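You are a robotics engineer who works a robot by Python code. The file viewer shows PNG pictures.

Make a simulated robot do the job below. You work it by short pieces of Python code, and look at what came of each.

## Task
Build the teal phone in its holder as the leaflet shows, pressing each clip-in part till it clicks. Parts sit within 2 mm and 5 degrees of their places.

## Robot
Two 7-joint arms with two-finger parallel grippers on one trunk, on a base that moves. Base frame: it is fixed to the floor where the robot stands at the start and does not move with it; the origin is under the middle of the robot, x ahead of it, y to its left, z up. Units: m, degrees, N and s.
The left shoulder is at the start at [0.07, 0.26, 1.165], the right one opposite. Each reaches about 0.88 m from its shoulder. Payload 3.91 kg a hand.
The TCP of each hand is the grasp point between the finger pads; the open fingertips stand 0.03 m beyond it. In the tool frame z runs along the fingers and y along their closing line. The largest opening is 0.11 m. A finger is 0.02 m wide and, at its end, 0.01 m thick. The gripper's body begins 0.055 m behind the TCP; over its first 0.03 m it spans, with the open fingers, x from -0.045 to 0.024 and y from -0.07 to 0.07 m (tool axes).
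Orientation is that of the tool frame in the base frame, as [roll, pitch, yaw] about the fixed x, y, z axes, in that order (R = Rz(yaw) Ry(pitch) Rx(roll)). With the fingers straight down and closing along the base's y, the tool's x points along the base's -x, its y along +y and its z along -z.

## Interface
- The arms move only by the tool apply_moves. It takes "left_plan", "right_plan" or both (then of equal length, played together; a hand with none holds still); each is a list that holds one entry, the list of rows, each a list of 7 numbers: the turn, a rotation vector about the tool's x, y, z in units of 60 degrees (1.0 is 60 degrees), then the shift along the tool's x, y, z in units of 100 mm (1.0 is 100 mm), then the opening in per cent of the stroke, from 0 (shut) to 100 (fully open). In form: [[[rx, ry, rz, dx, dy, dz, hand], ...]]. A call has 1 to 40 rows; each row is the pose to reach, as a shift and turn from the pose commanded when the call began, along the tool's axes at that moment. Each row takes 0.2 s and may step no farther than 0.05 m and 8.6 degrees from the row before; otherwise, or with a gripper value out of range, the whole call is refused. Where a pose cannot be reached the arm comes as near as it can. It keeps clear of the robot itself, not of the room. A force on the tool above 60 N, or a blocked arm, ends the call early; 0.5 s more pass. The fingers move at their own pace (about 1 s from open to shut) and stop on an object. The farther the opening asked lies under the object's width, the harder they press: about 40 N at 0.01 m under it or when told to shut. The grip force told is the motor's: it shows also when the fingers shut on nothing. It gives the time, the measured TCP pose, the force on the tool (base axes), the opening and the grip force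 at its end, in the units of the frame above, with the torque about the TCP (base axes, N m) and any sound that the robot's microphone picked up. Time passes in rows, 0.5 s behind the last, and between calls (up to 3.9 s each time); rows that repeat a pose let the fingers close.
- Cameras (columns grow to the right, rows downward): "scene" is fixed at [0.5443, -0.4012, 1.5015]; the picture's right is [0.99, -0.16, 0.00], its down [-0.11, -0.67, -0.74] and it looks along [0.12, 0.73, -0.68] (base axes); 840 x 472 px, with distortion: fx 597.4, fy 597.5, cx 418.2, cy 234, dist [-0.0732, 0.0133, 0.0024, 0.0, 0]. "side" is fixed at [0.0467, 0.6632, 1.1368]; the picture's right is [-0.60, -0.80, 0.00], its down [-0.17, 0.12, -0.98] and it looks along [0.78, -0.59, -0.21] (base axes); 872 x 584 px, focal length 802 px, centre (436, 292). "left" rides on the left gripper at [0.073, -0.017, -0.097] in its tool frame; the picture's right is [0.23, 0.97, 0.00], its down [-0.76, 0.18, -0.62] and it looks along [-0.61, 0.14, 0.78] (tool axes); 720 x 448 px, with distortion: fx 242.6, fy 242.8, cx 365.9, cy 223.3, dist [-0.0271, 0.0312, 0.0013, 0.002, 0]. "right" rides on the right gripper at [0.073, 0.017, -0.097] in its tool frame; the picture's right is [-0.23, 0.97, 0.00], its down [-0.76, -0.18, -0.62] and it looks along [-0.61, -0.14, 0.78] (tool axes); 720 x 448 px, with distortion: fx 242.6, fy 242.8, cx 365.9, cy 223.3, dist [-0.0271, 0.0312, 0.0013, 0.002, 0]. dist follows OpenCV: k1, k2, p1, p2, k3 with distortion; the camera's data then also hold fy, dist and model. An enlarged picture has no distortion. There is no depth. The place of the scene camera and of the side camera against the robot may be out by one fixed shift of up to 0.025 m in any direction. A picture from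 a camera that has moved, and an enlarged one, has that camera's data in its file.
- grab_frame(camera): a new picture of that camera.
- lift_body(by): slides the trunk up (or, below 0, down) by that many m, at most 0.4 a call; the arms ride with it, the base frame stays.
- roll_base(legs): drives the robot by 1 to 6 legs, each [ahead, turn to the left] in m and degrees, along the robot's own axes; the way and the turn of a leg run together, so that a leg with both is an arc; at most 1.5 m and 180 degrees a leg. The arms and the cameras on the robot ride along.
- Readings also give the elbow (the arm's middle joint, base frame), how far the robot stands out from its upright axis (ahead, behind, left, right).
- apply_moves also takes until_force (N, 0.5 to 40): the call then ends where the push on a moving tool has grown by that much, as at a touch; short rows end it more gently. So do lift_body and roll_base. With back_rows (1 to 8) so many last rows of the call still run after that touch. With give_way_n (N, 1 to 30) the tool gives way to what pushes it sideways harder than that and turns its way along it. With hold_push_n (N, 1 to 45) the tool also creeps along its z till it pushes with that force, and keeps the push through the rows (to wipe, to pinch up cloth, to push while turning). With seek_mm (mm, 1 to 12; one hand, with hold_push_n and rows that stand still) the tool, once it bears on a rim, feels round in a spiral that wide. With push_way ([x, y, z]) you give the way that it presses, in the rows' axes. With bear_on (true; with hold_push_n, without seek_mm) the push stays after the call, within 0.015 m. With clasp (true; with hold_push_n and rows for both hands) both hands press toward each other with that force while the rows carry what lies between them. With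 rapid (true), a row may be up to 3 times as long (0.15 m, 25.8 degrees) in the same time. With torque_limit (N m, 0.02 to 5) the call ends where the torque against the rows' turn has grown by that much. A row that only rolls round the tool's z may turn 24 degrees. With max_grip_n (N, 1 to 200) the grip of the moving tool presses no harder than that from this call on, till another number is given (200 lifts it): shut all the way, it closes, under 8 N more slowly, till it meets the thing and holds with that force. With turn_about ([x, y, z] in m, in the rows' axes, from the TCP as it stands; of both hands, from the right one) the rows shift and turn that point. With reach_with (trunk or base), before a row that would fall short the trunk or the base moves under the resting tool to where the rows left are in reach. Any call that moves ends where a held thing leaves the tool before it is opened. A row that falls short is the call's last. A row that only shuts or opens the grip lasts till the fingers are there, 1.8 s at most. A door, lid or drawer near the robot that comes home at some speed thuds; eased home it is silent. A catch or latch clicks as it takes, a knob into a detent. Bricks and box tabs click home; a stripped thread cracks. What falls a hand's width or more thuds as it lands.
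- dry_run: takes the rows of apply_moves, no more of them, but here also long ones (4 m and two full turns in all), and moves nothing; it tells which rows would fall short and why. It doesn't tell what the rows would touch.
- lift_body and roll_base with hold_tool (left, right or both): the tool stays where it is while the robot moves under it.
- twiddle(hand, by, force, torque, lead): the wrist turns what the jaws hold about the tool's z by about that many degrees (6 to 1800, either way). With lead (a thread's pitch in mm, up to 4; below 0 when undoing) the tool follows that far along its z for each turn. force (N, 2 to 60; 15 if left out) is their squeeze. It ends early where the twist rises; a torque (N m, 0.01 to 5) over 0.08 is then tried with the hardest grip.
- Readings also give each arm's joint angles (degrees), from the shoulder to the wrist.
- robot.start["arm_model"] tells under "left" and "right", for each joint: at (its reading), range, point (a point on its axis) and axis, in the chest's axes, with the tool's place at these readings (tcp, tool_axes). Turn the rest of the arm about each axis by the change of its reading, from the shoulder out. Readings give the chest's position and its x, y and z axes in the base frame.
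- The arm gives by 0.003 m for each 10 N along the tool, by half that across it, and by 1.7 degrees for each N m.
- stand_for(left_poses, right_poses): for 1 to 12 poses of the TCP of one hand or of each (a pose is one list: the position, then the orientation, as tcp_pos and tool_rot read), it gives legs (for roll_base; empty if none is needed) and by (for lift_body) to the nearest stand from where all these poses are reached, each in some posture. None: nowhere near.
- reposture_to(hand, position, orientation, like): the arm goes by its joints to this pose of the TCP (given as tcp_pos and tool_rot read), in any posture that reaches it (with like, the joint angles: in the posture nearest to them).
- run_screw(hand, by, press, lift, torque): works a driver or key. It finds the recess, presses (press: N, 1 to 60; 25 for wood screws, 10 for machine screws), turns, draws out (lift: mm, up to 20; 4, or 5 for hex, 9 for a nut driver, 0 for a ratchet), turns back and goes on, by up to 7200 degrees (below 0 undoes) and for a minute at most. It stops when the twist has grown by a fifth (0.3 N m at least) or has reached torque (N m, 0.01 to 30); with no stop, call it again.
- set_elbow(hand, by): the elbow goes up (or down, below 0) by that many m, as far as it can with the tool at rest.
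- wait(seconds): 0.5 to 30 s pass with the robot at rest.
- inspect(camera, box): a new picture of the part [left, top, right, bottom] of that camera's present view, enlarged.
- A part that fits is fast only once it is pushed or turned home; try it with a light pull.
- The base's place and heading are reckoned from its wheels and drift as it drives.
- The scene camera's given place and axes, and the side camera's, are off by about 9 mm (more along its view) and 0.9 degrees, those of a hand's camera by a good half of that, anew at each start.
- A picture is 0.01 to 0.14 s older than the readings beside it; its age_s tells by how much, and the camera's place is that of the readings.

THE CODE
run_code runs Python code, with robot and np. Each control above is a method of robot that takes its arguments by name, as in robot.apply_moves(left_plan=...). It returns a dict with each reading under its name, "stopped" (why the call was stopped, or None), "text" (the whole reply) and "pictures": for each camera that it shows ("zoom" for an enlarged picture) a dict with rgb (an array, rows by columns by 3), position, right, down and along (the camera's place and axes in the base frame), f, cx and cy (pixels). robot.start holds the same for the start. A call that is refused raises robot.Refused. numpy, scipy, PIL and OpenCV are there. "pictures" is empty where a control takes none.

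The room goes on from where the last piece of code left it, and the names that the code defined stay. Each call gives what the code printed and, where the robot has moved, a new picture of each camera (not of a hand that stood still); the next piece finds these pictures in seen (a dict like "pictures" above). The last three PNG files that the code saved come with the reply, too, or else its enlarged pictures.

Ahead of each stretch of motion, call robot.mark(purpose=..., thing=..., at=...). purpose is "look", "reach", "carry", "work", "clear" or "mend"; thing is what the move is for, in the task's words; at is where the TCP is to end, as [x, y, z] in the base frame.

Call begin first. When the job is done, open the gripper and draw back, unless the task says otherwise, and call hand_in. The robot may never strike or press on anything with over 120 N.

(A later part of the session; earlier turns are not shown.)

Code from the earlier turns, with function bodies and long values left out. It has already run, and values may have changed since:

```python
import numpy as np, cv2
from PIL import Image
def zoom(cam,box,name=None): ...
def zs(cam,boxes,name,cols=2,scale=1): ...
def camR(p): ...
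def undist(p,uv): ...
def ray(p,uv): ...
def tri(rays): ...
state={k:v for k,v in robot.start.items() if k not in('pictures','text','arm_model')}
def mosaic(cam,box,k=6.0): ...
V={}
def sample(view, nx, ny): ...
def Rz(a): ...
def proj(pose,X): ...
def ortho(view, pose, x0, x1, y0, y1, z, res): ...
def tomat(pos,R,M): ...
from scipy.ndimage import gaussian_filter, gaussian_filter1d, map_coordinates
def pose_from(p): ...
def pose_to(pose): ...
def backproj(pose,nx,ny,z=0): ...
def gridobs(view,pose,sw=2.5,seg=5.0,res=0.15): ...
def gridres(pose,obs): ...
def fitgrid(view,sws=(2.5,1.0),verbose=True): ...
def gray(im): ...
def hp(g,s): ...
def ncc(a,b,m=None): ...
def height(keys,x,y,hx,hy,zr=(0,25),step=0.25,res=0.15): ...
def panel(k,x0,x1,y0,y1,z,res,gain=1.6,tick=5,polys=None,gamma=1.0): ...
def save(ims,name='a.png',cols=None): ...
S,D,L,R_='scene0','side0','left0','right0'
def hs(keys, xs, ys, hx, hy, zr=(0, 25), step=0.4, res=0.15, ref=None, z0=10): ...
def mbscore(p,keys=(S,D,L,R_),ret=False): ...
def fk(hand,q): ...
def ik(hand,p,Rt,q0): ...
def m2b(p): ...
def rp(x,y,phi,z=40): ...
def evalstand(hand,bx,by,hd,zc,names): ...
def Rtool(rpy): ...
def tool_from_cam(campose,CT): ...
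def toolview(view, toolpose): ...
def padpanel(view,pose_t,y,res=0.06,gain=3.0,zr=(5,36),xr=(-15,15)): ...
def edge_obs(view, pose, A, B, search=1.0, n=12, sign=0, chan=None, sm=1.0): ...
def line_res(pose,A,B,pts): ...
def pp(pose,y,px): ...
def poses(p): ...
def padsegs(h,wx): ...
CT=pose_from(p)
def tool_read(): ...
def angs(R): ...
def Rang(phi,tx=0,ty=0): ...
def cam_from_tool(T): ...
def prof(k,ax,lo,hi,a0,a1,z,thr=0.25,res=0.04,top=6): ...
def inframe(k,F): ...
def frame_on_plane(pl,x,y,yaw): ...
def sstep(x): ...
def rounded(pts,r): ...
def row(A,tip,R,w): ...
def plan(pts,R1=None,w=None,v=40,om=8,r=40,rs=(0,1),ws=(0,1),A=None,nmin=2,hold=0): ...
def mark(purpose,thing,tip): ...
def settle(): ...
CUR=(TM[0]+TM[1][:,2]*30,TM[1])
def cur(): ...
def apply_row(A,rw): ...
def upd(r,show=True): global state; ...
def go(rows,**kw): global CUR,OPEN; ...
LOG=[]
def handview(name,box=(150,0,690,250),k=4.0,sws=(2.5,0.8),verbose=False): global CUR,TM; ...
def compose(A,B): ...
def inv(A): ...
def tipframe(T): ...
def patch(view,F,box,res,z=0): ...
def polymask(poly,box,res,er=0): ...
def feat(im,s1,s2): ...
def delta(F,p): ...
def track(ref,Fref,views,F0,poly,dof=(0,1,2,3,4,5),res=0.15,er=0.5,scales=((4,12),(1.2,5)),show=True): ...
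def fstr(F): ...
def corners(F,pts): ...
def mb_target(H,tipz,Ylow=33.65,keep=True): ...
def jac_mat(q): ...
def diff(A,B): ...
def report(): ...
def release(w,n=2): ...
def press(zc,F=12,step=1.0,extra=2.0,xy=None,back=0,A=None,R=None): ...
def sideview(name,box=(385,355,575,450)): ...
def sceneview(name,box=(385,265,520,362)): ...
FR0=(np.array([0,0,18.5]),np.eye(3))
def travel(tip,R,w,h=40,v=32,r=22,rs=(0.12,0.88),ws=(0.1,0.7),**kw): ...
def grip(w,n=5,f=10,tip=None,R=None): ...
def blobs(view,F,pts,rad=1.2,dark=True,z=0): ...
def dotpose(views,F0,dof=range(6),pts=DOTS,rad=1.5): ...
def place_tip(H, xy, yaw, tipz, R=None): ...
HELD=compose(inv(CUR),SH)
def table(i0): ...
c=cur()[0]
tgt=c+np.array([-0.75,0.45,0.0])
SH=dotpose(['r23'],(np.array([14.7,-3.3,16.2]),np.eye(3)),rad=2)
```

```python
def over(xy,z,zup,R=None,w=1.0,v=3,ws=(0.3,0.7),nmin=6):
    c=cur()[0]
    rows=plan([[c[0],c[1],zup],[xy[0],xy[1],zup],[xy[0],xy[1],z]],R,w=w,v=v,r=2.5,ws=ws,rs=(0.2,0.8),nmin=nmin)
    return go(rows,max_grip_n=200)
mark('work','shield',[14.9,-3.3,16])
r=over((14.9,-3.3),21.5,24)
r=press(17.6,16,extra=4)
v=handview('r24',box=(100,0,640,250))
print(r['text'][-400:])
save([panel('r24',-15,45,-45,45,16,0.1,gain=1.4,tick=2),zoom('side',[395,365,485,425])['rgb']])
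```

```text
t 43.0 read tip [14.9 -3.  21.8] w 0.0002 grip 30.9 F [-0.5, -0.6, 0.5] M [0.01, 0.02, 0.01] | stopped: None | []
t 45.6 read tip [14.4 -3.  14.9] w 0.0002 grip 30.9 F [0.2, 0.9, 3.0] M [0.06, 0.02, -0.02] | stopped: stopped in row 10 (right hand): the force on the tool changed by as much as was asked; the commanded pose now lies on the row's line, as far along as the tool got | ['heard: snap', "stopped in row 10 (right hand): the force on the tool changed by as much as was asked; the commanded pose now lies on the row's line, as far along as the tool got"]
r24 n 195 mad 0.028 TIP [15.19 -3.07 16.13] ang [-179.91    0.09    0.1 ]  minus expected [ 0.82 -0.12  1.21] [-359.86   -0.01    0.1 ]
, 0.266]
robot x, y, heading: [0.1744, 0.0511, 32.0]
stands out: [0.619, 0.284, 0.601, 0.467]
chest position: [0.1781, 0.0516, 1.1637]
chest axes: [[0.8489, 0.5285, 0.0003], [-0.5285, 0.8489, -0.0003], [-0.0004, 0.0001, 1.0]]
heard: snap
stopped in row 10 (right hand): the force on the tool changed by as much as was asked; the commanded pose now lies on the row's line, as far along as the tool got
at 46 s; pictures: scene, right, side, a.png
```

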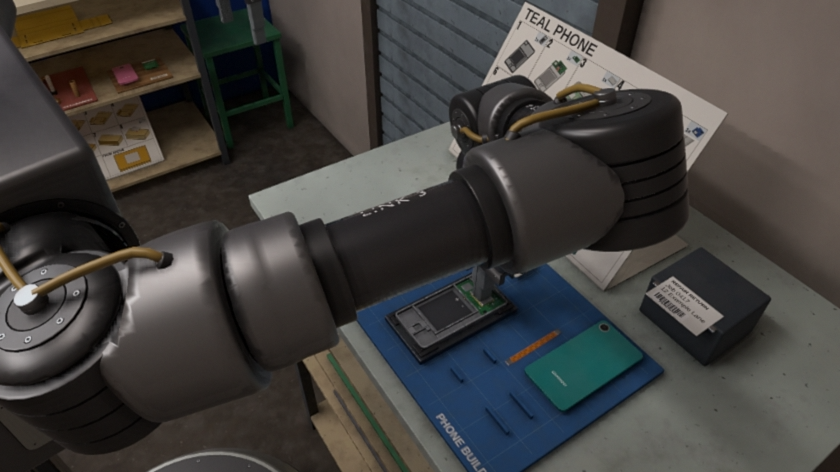

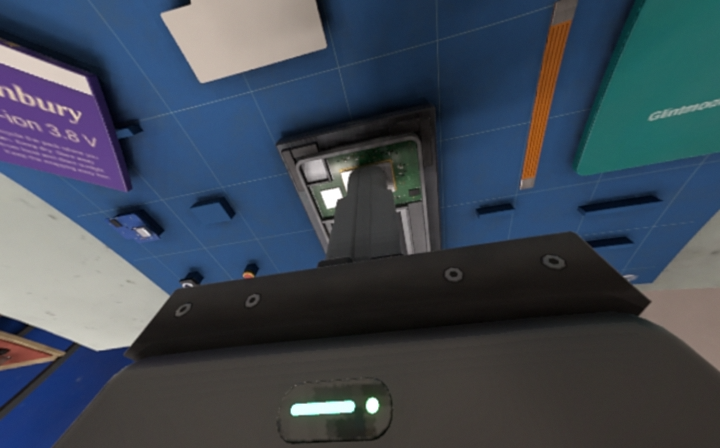

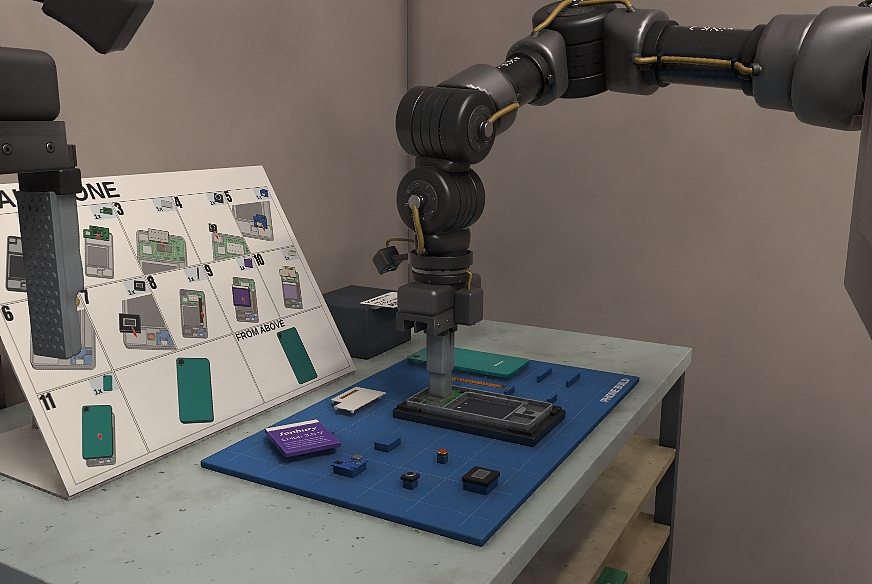

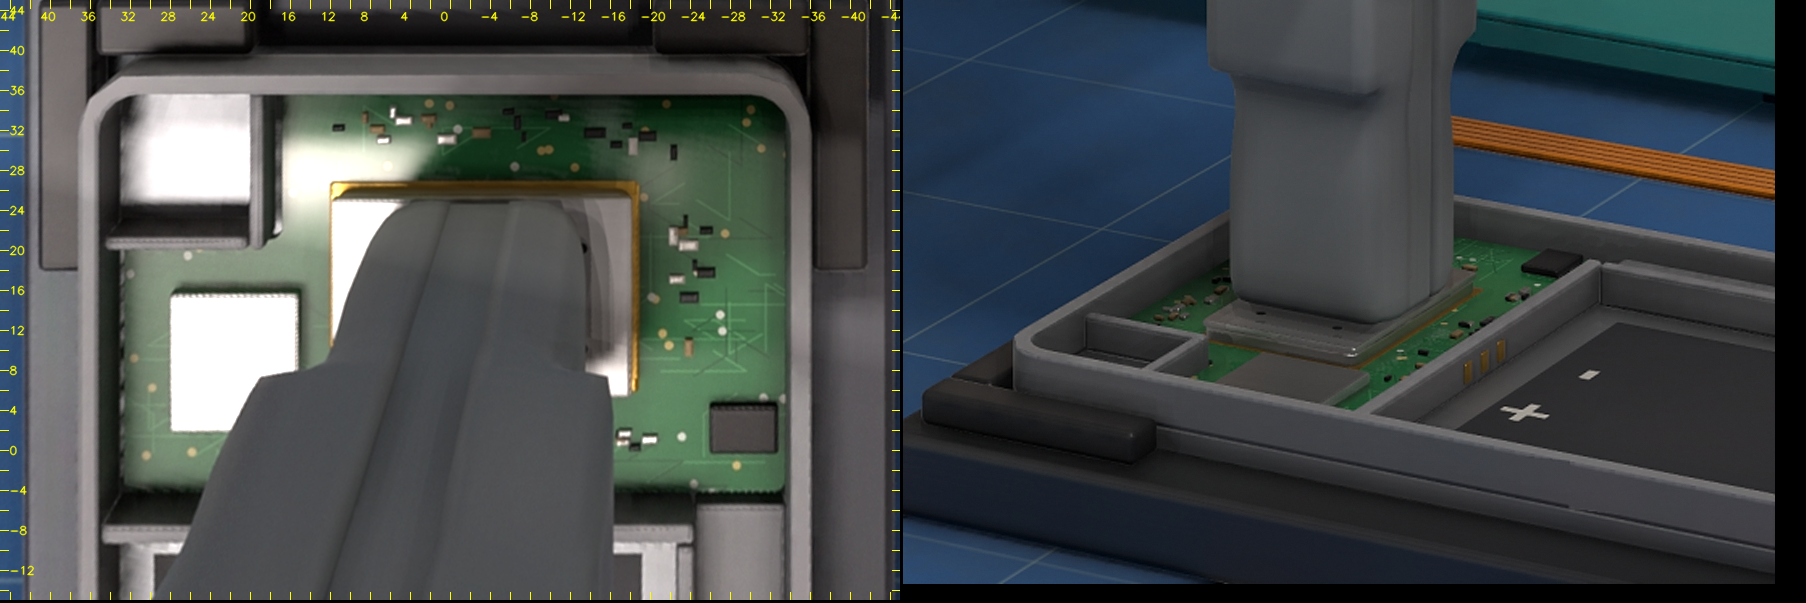

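```python
def dang(a,b): return (angs(a)-angs(b)+180)%360-180
def handview(name,box=(100,0,640,250),k=4.0,sws=(2.5,0.8),verbose=False):
    global TM,CUR
    v=mosaic('right',box,k); c=CUR; v['pose']=cam_from_tool((c[0]-c[1][:,2]*30,c[1])); V[name]=v
    fitgrid(v,sws,verbose)
    T=tool_from_cam(v['pose'],CT); v['tool']=T; TM=T
    CUR=(T[0]+T[1][:,2]*30,T[1])
    print(name,'n',len(v['obs']),'mad %.3f'%np.median(np.abs(gridres(v['pose'],v['obs']))),'TIP',np.round(CUR[0],2),'ang',np.round(angs(T[1]),2),' minus expected',np.round(CUR[0]-c[0],2),np.round(dang(T[1],c[1]),2))
    LOG.append((name,c,CUR))
    Image.new('RGB',(8,8)).save('a.png')
    return v
def unload():
    # the aim lies under the fingertips by what the press still bends the arm
    global CUR
    CUR=(CUR[0]-[0,0,0.3*max(0,state['right_ft_force'][2])],CUR[1])
def travel(tip,R,w,h=40,v=32,r=22,rs=(0.12,0.88),ws=(0.1,0.7),**kw):
    c=cur()[0]; tip=np.array(tip,float)
    rows=plan([[c[0],c[1],h],[tip[0],tip[1],h],tip+[0,0,2.5]],R,w=w,v=v,r=r,rs=rs,ws=ws)
    last=apply_row(cur(),rows[-1]); wl=rows[-1][6]*1.1
    rows+=[row(cur(),tip+[0,0,0.7],last[1],wl),row(cur(),tip,last[1],wl)]
    print('rows',len(rows)); return go(rows,**kw)
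unload()
CM0=(np.array([-55.0,180.2,11.5]),np.eye(3)); CMOUT=[(6.3,6.3),(6.3,-6.3),(-6.3,-6.3),(-6.3,6.3)]
mark('reach','camera',[-55,180.2,9.3])
r=travel([-55,180.2,13.5],Rang(-180),22,h=45)
v=handview('r25',box=(150,0,690,250))
save([panel(inframe('r25',CM0),-14,14,-20,20,0,0.06,gain=2.5,tick=2,polys=[CMOUT],gamma=0.8),zoom('side',[370,440,460,500])['rgb']])
```

```text
rows 12
t 48.2 read tip [-55.7 180.9  12.9] w 0.0219 grip 0.0 F [-0.2, 0.2, 0.9] M [0.0, 0.0, 0.02] | stopped: None | []
r25 n 171 mad 0.043 TIP [-55.07 181.01  12.86] ang [-179.93    0.14   -0.15]  minus expected [-0.07  0.81 -0.64] [ 0.07  0.14 -0.15]
at 48 s; pictures: scene, right, side, a.png
```

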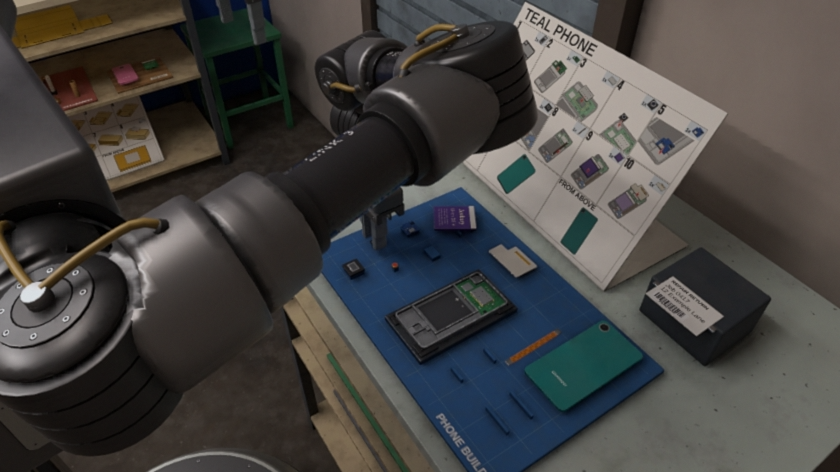

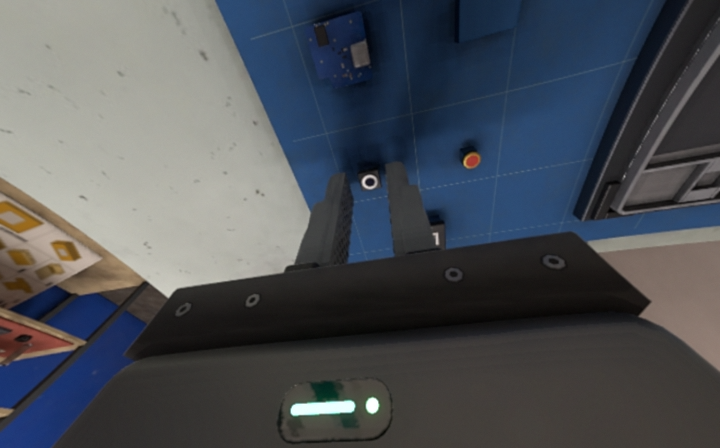

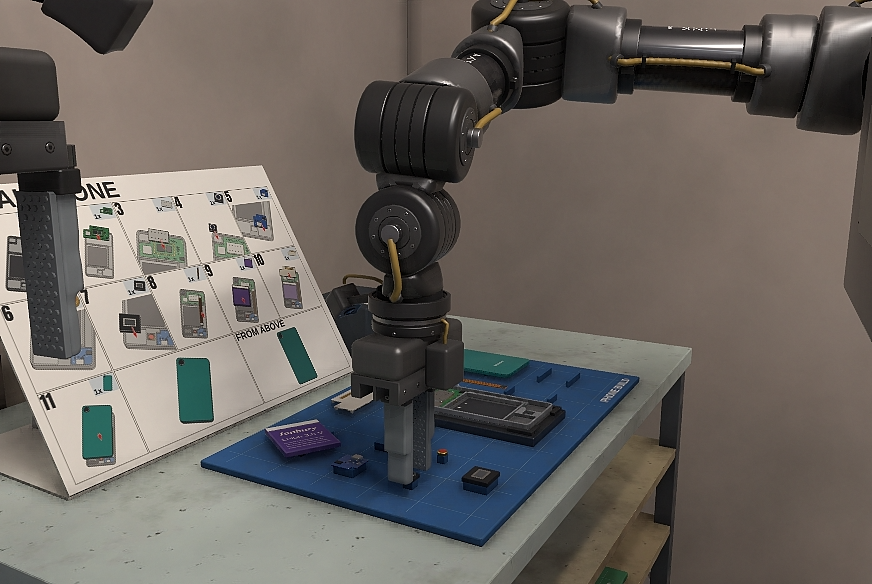

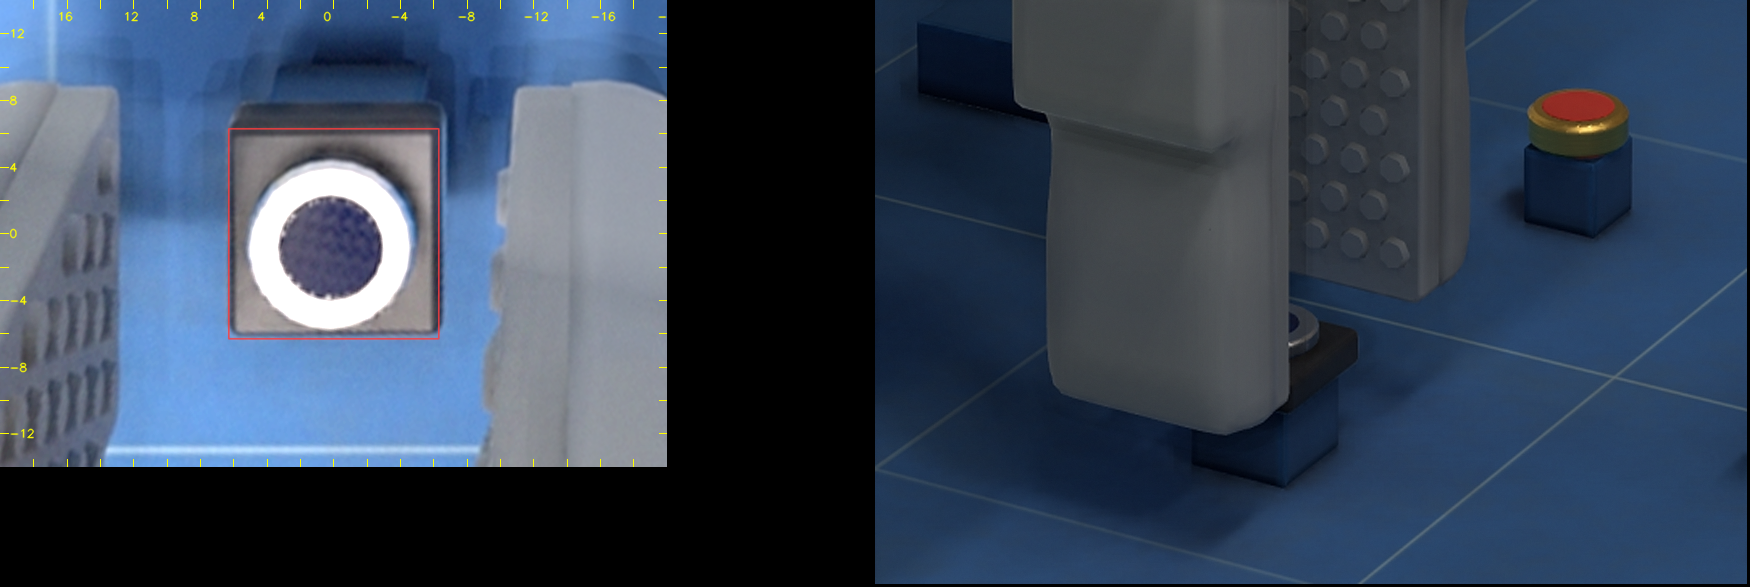

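```python
FRLOW=[(-12,37),(-12,-37),(-109,-37),(-109,37)]
def framepose(view,poly=None,ref=S):
    global FR
    FR=track(ref,FR0,view,FR if 'FR' in globals() else FR0,poly or FRLOW,dof=(0,1,5),res=0.25,er=0,scales=((1.2,5),)); return FR
sceneview('c25'); framepose('c25')
def fr(x,y): return (FR[0]+FR[1]@[x,y,0])[:2]
print(fr(28.8,26.9)); SH=dotpose(['c25'],(np.array([15.2,-3.1,16.1]),np.eye(3)),dof=(0,1,5))
mark('reach','camera',[-55,180.2,9.3])
r=grip(10.0,n=6,f=8,tip=[-55,180.45,9.4])
v=handview('r26',box=(150,0,690,250))
CM=track('r25',CM0,'r26',CM0,CMOUT,dof=(0,1,5),er=0.3,res=0.08,scales=((6,20),(1.5,8)))
save([panel(inframe('r26',CM),-14,14,-20,20,0,0.06,gain=2.5,tick=2,polys=[CMOUT],gamma=0.8)])
```

```text
track d [ 0.34  0.1   0.    0.    0.   -0.01] ncc 0.99 -> pos [ 0.34  0.1  18.5 ] roll/pitch/yaw [ 0.    0.   -0.01]
[29.14106078 26.99296322]
dots pos [15.69 -2.81 16.1 ] roll/pitch/yaw [ 0.  0. -0.] rms 0.010
t 50.4 read tip [-54.7 180.6   9. ] w 0.0125 grip 13.6 F [0.0, -0.6, 0.1] M [0.02, -0.02, 0.0] | stopped: None | ['right_mean force: [-0.25, -0.05, -0.29]']
r26 n 168 mad 0.042 TIP [-54.07 180.16   9.34] ang [-179.91    0.09   -0.1 ]  minus expected [ 0.93 -0.29 -0.06] [ 0.02 -0.05  0.05]
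track d [-0.52 -0.09  0.    0.    0.   -0.77] ncc 0.83 -> pos [-55.52 180.11  11.5 ] roll/pitch/yaw [ 0.    0.   -0.77]
at 50 s; pictures: scene, right, side, a.png
```

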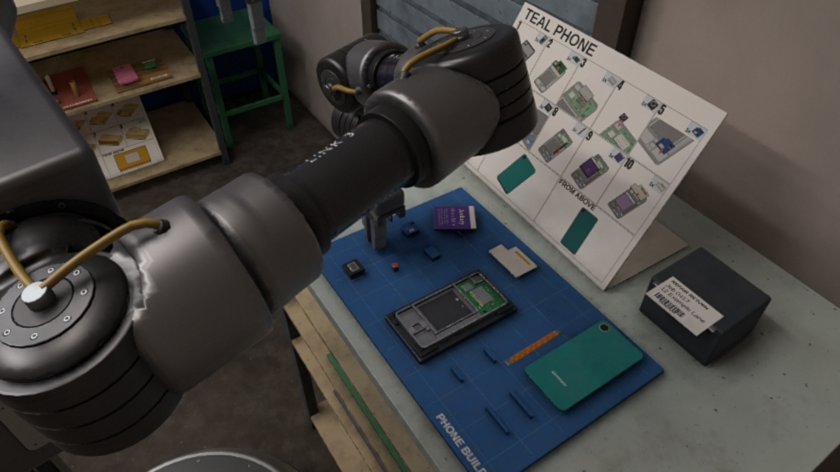

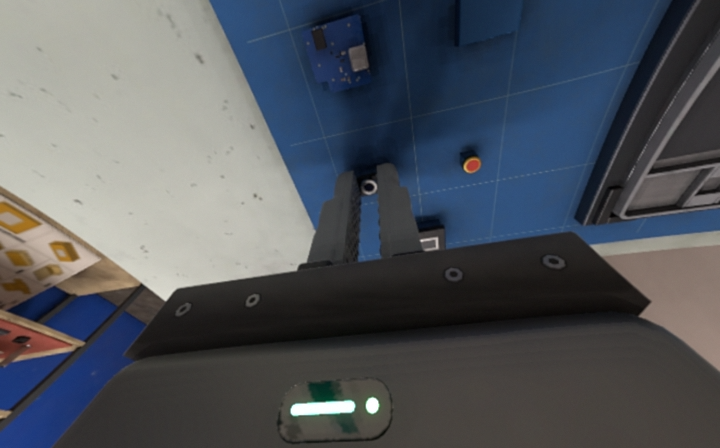

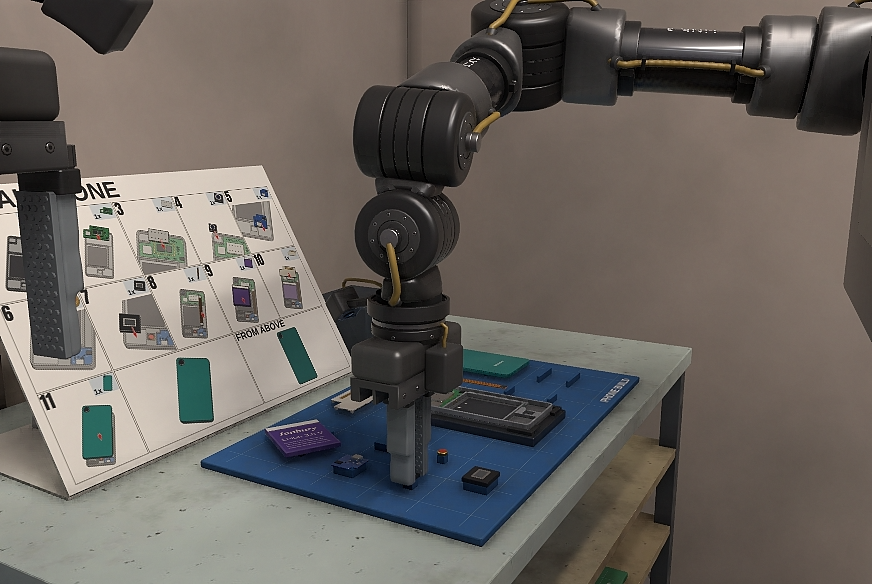

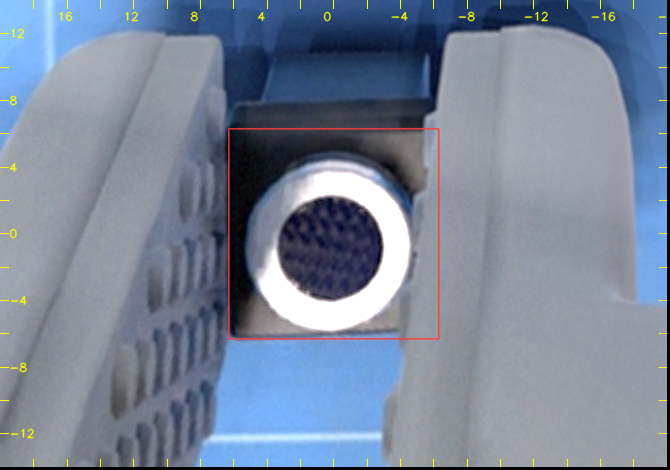

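```python
zA=zoom('side',[385,455,445,495])['rgb']
HELD=compose(inv(CUR),(CM[0],Rz(0.09)))
TT=place_tip(HELD,fr(28.8,26.9),0,22.5); print(TT[0],angs(TT[1]))
mark('carry','camera',[TT[0][0],TT[0][1],19])
r=travel(TT[0],CUR[1],None,h=42,v=30)
v=handview('r27')
CM2=track('r26',CM,'r27',compose(CUR,HELD),[(5,5),(5,-4),(-6,-4),(-6,5)],dof=(0,1),er=0.0,res=0.08,scales=((1.5,8),))
zB=zoom('side',[395,372,455,412])['rgb']
save([zA,zB],'b.png')
save([panel('r27',14,44,8,46,17.0,0.06,gain=2.2,tick=2,gamma=0.8)])
```

```text
[30.59187275 27.04365059 22.5       ] [179.99715041   0.0924049   -0.09927529]
rows 12
t 53.2 read tip [29.3 25.5 23. ] w 0.0125 grip 13.8 F [0.4, 0.0, 0.2] M [-0.01, 0.01, 0.01] | stopped: None | []
r27 n 208 mad 0.030 TIP [29.28 26.15 23.26] ang [-179.95    0.07    0.01]  minus expected [-1.31 -0.89  0.76] [-0.04 -0.02  0.11]
track d [0.02 0.02 0.   0.   0.   0.  ] ncc 0.96 -> pos [27.86 26.12 25.43] roll/pitch/yaw [-0.02  0.11  0.05]
at 53 s; pictures: scene, right, side, b.png, a.png
```

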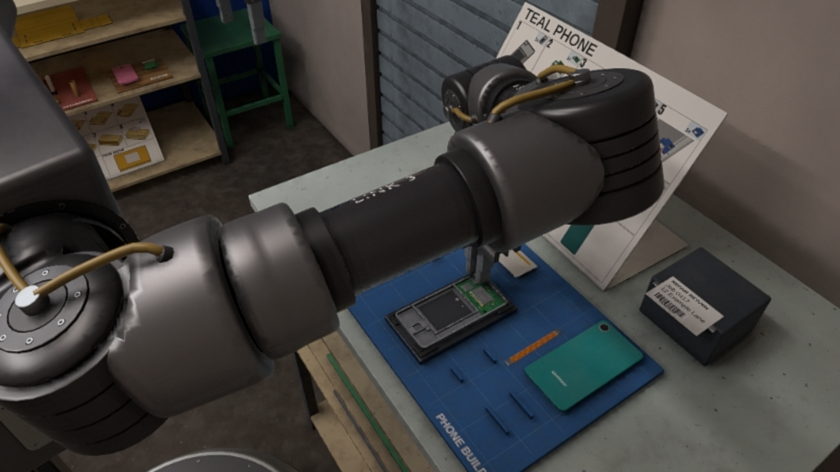

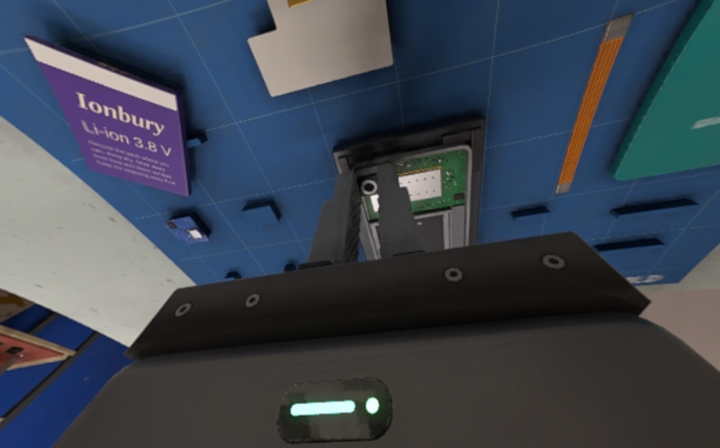

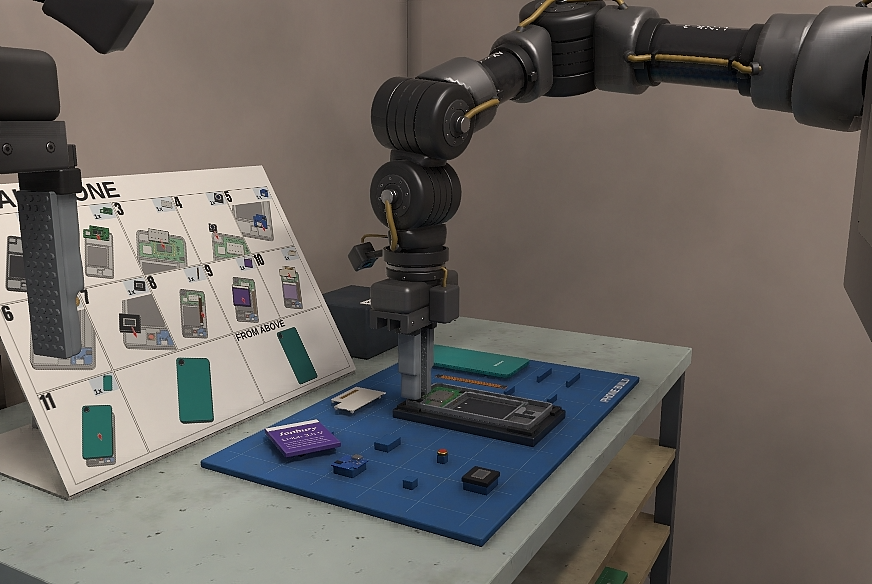

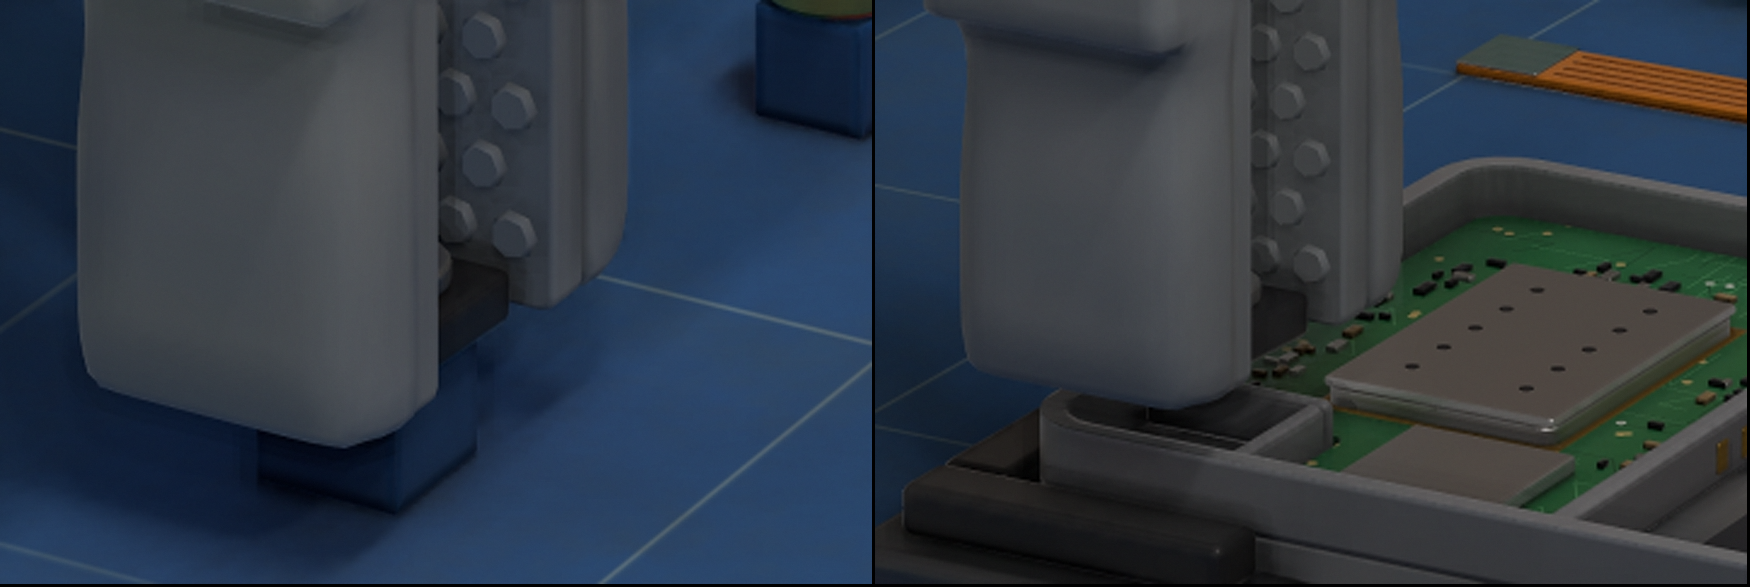

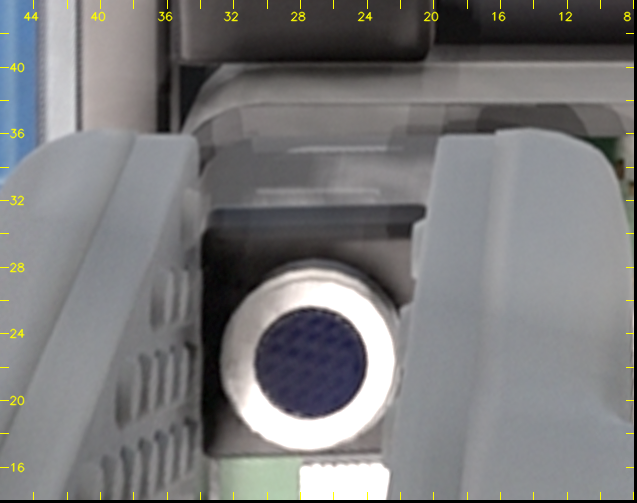

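```python
HELD=(np.array(HELD[0])+CUR[1].T@[0.4,0,0.6],HELD[1])
def lower(d,z,v=2,**kw):
    c=cur()[0]; tgt=np.array([c[0]+d[0],c[1]+d[1],z])
    mid=tgt.copy(); mid[2]=c[2]-0.4*(c[2]-z)
    r=go(plan([mid,tgt],v=v,r=1,nmin=3),**kw); return r
def err(xy): 
    F=compose(CUR,HELD); print('part',fstr(F),'error',np.round(F[0][:2]-xy,2)); return F[0][:2]-xy
r=lower((0.5,0.6),19.4)
v=handview('r28'); e=err(fr(28.8,26.9))
```

```text
t 54.3 read tip [29.2 26.9 19.7] w 0.0125 grip 14.5 F [-0.3, -0.8, 0.6] M [0.01, 0.01, 0.02] | stopped: None | []
r28 n 197 mad 0.029 TIP [29.47 27.65 19.86] ang [-179.96    0.08    0.02]  minus expected [-0.31  0.9   0.46] [-0.01  0.01  0.01]
part pos [28.42 27.6  22.62] roll/pitch/yaw [-0.01  0.12  0.05] error [-0.72  0.6 ]
at 54 s; pictures: scene, right, side, a.png
```

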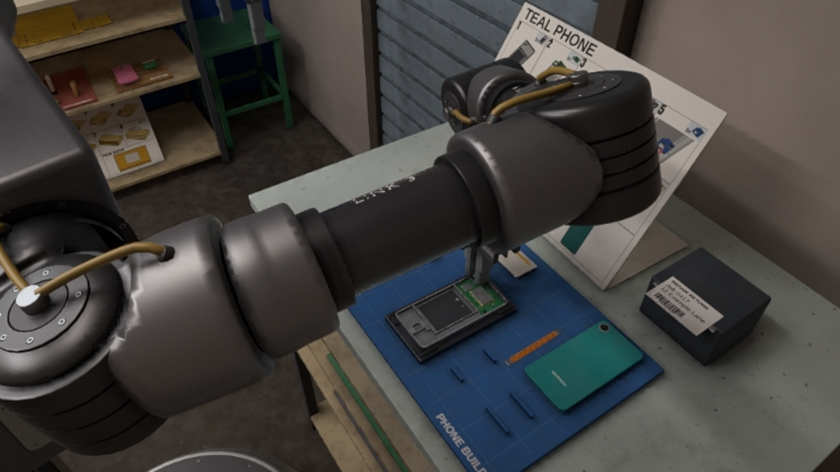

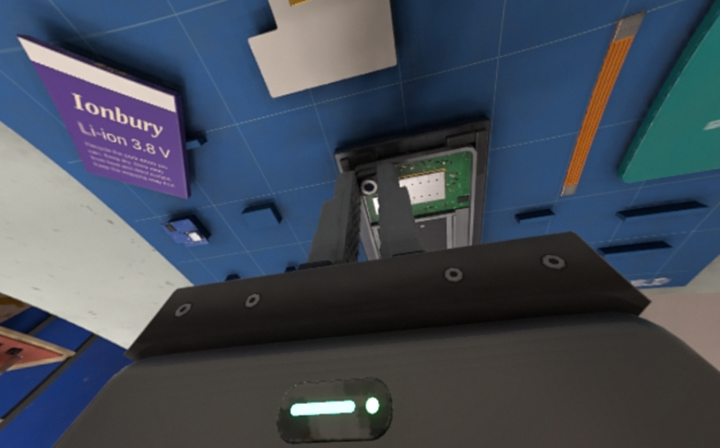

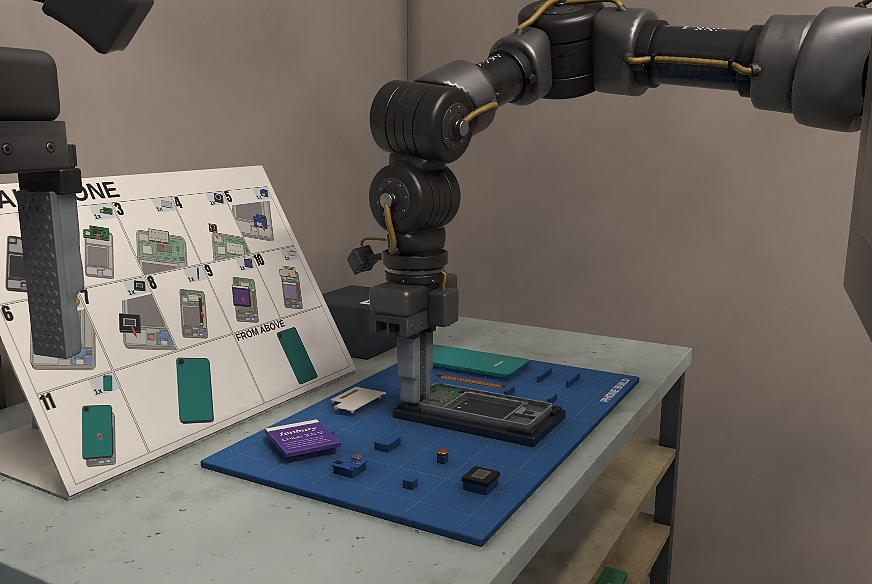

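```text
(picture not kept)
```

```python
r=go(plan([cur()[0]+[0.55,-0.25,-0.7]],v=2,nmin=2)); upd(robot.wait(seconds=0.5),False)
v=handview('r29'); e=err(fr(28.8,26.9))
```

```text
t 54.8 read tip [29.8 26.4 18.8] w 0.0125 grip 14.2 F [-0.9, -0.8, 0.2] M [0.0, 0.02, -0.03] | stopped: None | []
r29 n 196 mad 0.027 TIP [30.43 27.31 19.65] ang [-179.95    0.08    0.02]  minus expected [ 0.42 -0.09  0.49] [ 0. -0. -0.]
part pos [29.39 27.26 22.41] roll/pitch/yaw [-0.02  0.12  0.05] error [0.25 0.27]
at 55 s; pictures: scene, side, a.png
```

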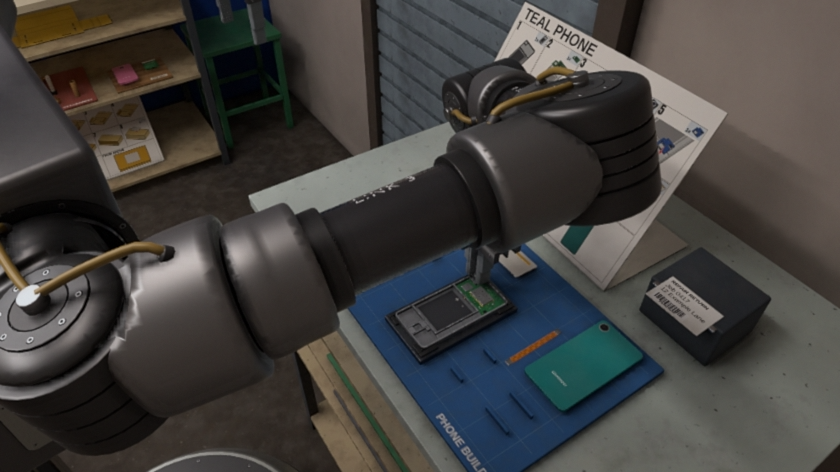

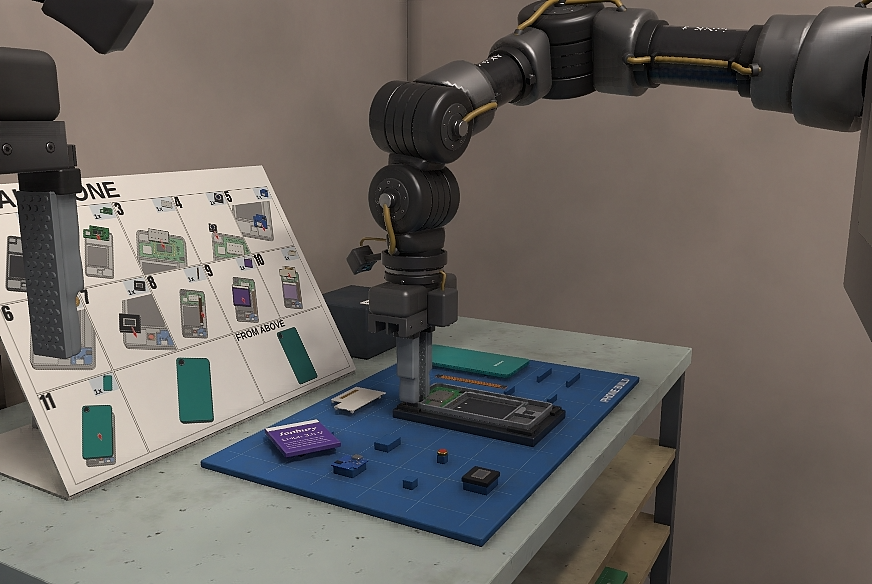

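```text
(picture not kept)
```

```python
mark('clear','camera',cur()[0])
r=release(18)
v=handview('r30'); sideview('s30',(385,355,480,430)); sceneview('c30')
save([panel('r30',16,42,12,42,17.9,0.06,gain=2.2,tick=2,gamma=0.8),panel('c30',16,42,12,42,17.9,0.06,gain=2.2,tick=2,gamma=0.8),zoom('side',[390,380,440,420])['rgb'][:,100:800]])
```

```text
t 56.1 read tip [30.  26.4 18.6] w 0.0185 grip 0.0 F [0.0, 0.4, 0.8] M [-0.05, 0.01, 0.01] | stopped: None | ['right_mean force: [-0.09, -0.01, -0.07]']
r30 n 193 mad 0.027 TIP [30.59 27.42 19.49] ang [-179.96    0.07    0.03]  minus expected [ 0.16  0.11 -0.16] [-0.   -0.01  0.01]
at 56 s; pictures: scene, right, side
```

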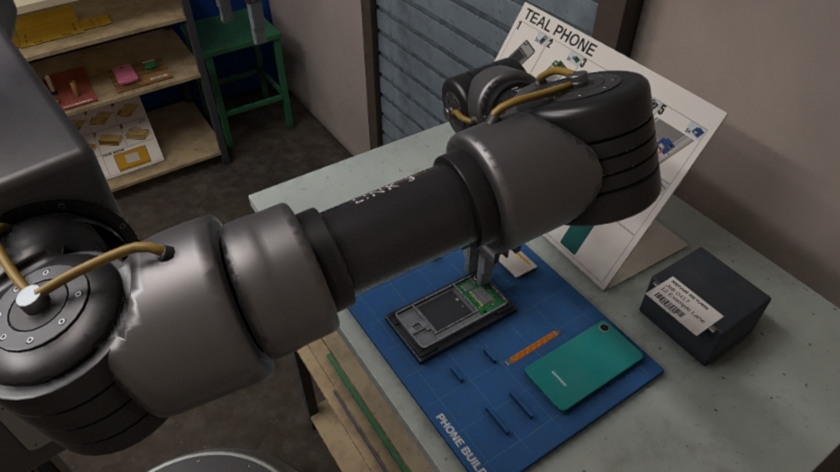

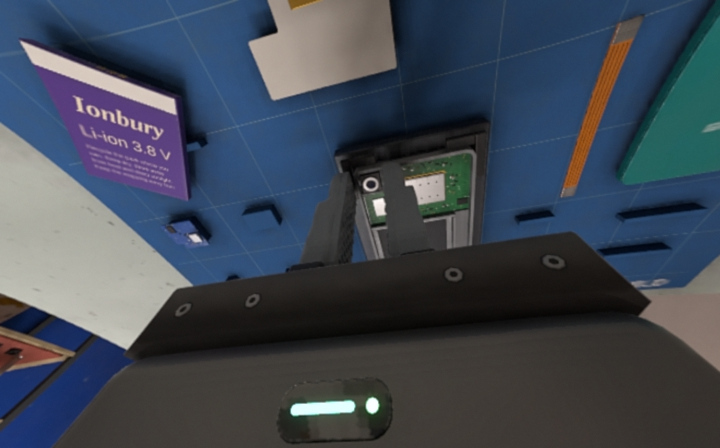

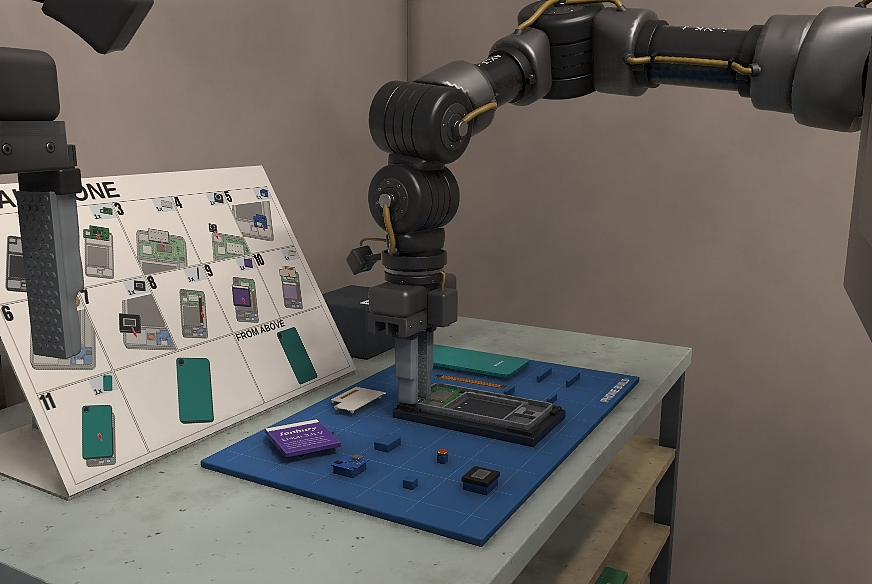

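```python
def save(ims,name='a.png',cols=None):
    cols=cols or len(ims); rows=[]
    for i in range(0,len(ims),cols):
        g=ims[i:i+cols]; h=max(x.shape[0] for x in g)
        rows.append(np.hstack([np.pad(x,((0,h-x.shape[0]+3),(0,3),(0,0))) for x in g]))
    w=max(x.shape[1] for x in rows); out=np.vstack([np.pad(x,((0,0),(0,w-x.shape[1]),(0,0))) for x in rows])
    s=min(1,1800/max(out.shape[:2]))
    if s<1: out=cv2.resize(out,None,fx=s,fy=s,interpolation=cv2.INTER_AREA)
    Image.fromarray(out).save(name)
def disc(view,x,y,z,rad,sel):
    v=V[view]; res=0.03; im,m=ortho(v,v['pose'],x-rad,x+rad,y-rad,y+rad,z,res)
    mk=sel(gaussian_filter(im,(1.5,1.5,0))).astype(np.uint8)
    n,lab,st,cen=cv2.connectedComponentsWithStats(mk)
    cands=[i for i in range(1,n) if st[i,4]>2000]; i=min(cands,key=lambda i:np.hypot(*(cen[i]-rad/res)))
    cs,_=cv2.findContours((lab==i).astype(np.uint8),cv2.RETR_EXTERNAL,cv2.CHAIN_APPROX_NONE)
    (cx,cy),(a,b),an=cv2.fitEllipse(max(cs,key=len))
    return np.round([x+rad-cy*res,y+rad-cx*res,a*res,b*res],3)
dark=lambda im: im.mean(-1)<0.5*(np.percentile(im.mean(-1),10)+np.percentile(im.mean(-1),80))
print('on pedestal',disc('r25',-55,180.2,13.0,4.3,dark))
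print('in pocket at 17.9',disc('r30',29.2,27.2,17.9,4.3,dark))
save([panel('r30',16,42,12,42,17.9,0.06,gain=2.2,tick=2,gamma=0.8),panel('c30',16,42,12,42,17.9,0.06,gain=2.2,tick=2,gamma=0.8),zoom('side',[390,380,440,420])['rgb'][:,100:800]])
```

```text
on pedestal [-55.052 180.202   6.225   6.275]
in pocket at 17.9 [27.975 26.455  6.221  6.287]
at 56 s; pictures: a.png
```

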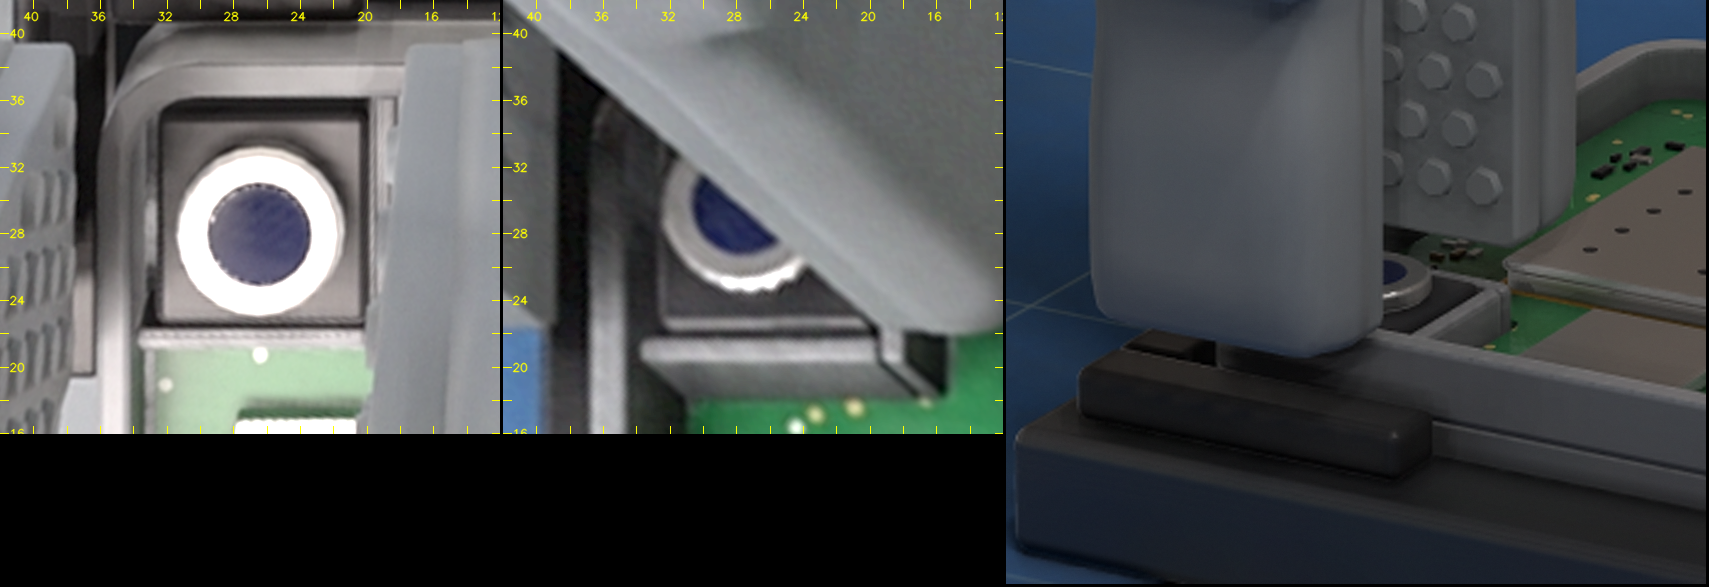

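```python
mark('work','camera',[24.5,21.8,17.9])
r=over((24.5,21.8),22.5,24.5)
v=handview('r31')
```

```text
t 57.8 read tip [24.6 20.8 21.6] w 0.0 grip 30.8 F [0.6, -0.9, 0.5] M [0.04, -0.01, 0.02] | stopped: None | []
r31 n 213 mad 0.030 TIP [24.38 21.31 21.89] ang [-179.95   -0.01    0.05]  minus expected [-0.12 -0.49 -0.61] [ 0.01 -0.08  0.02]
at 58 s; pictures: scene, right, side, a.png
```

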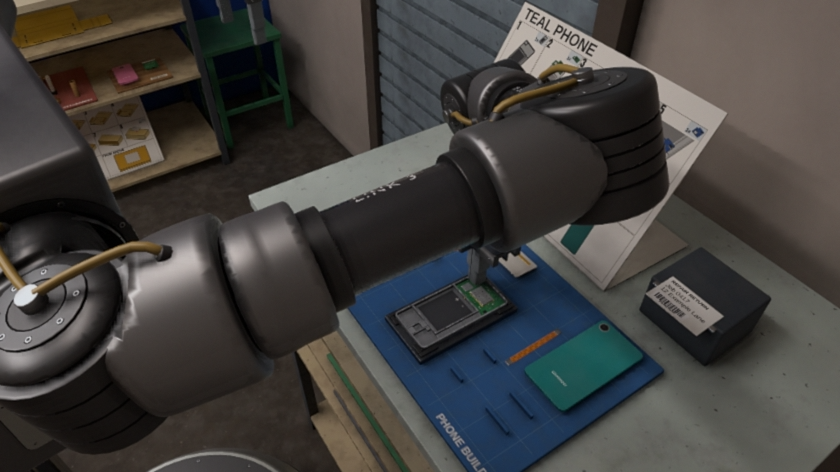

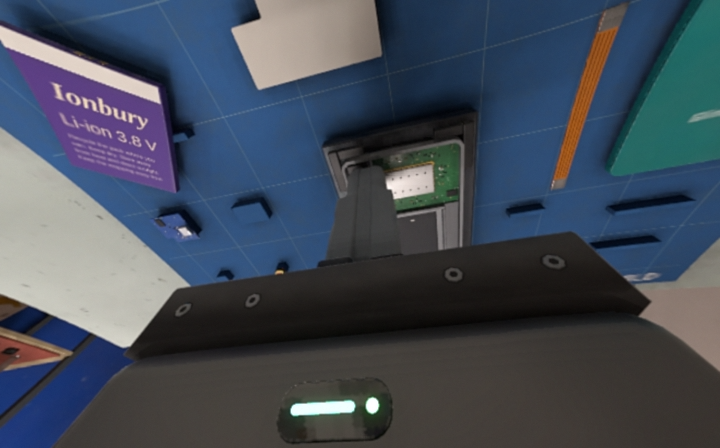

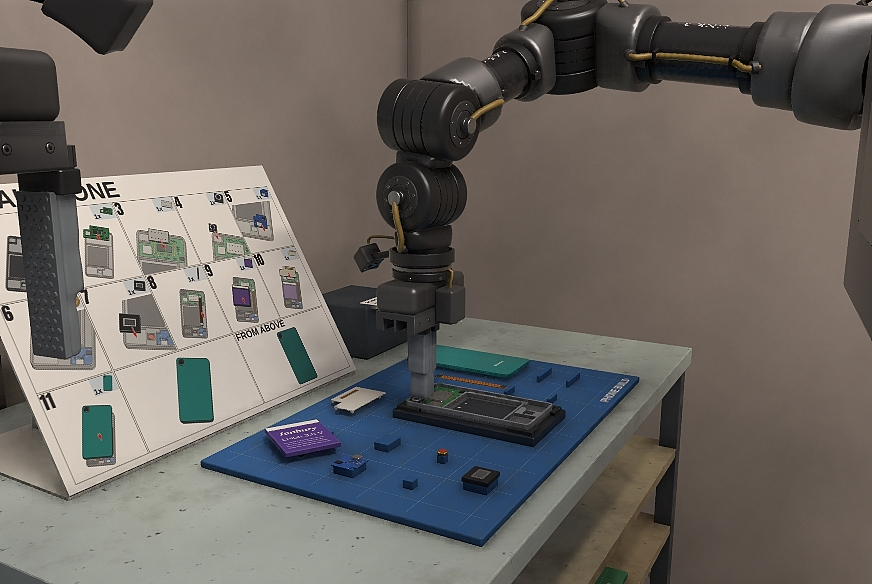

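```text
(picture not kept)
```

```python
r=press(19.4,16,extra=4)
v=handview('r32')
save([zoom('side',[390,375,450,415])['rgb']])
```

```text
t 60.8 read tip [24.2 20.3 17.8] w 0.0 grip 30.9 F [0.0, 0.2, 3.3] M [-0.04, -0.01, 0.02] | stopped: stopped in row 12 (right hand): the force on the tool changed by as much as was asked; the commanded pose now lies on the row's line, as far along as the tool got | ['heard: snap', "stopped in row 12 (right hand): the force on the tool changed by as much as was asked; the commanded pose now lies on the row's line, as far along as the tool got"]
r32 n 202 mad 0.032 TIP [24.52 21.69 17.93] ang [-179.95    0.08   -0.3 ]  minus expected [0.31 1.39 0.11] [0.   0.08 0.1 ]
at 61 s; pictures: scene, right, side, a.png
```

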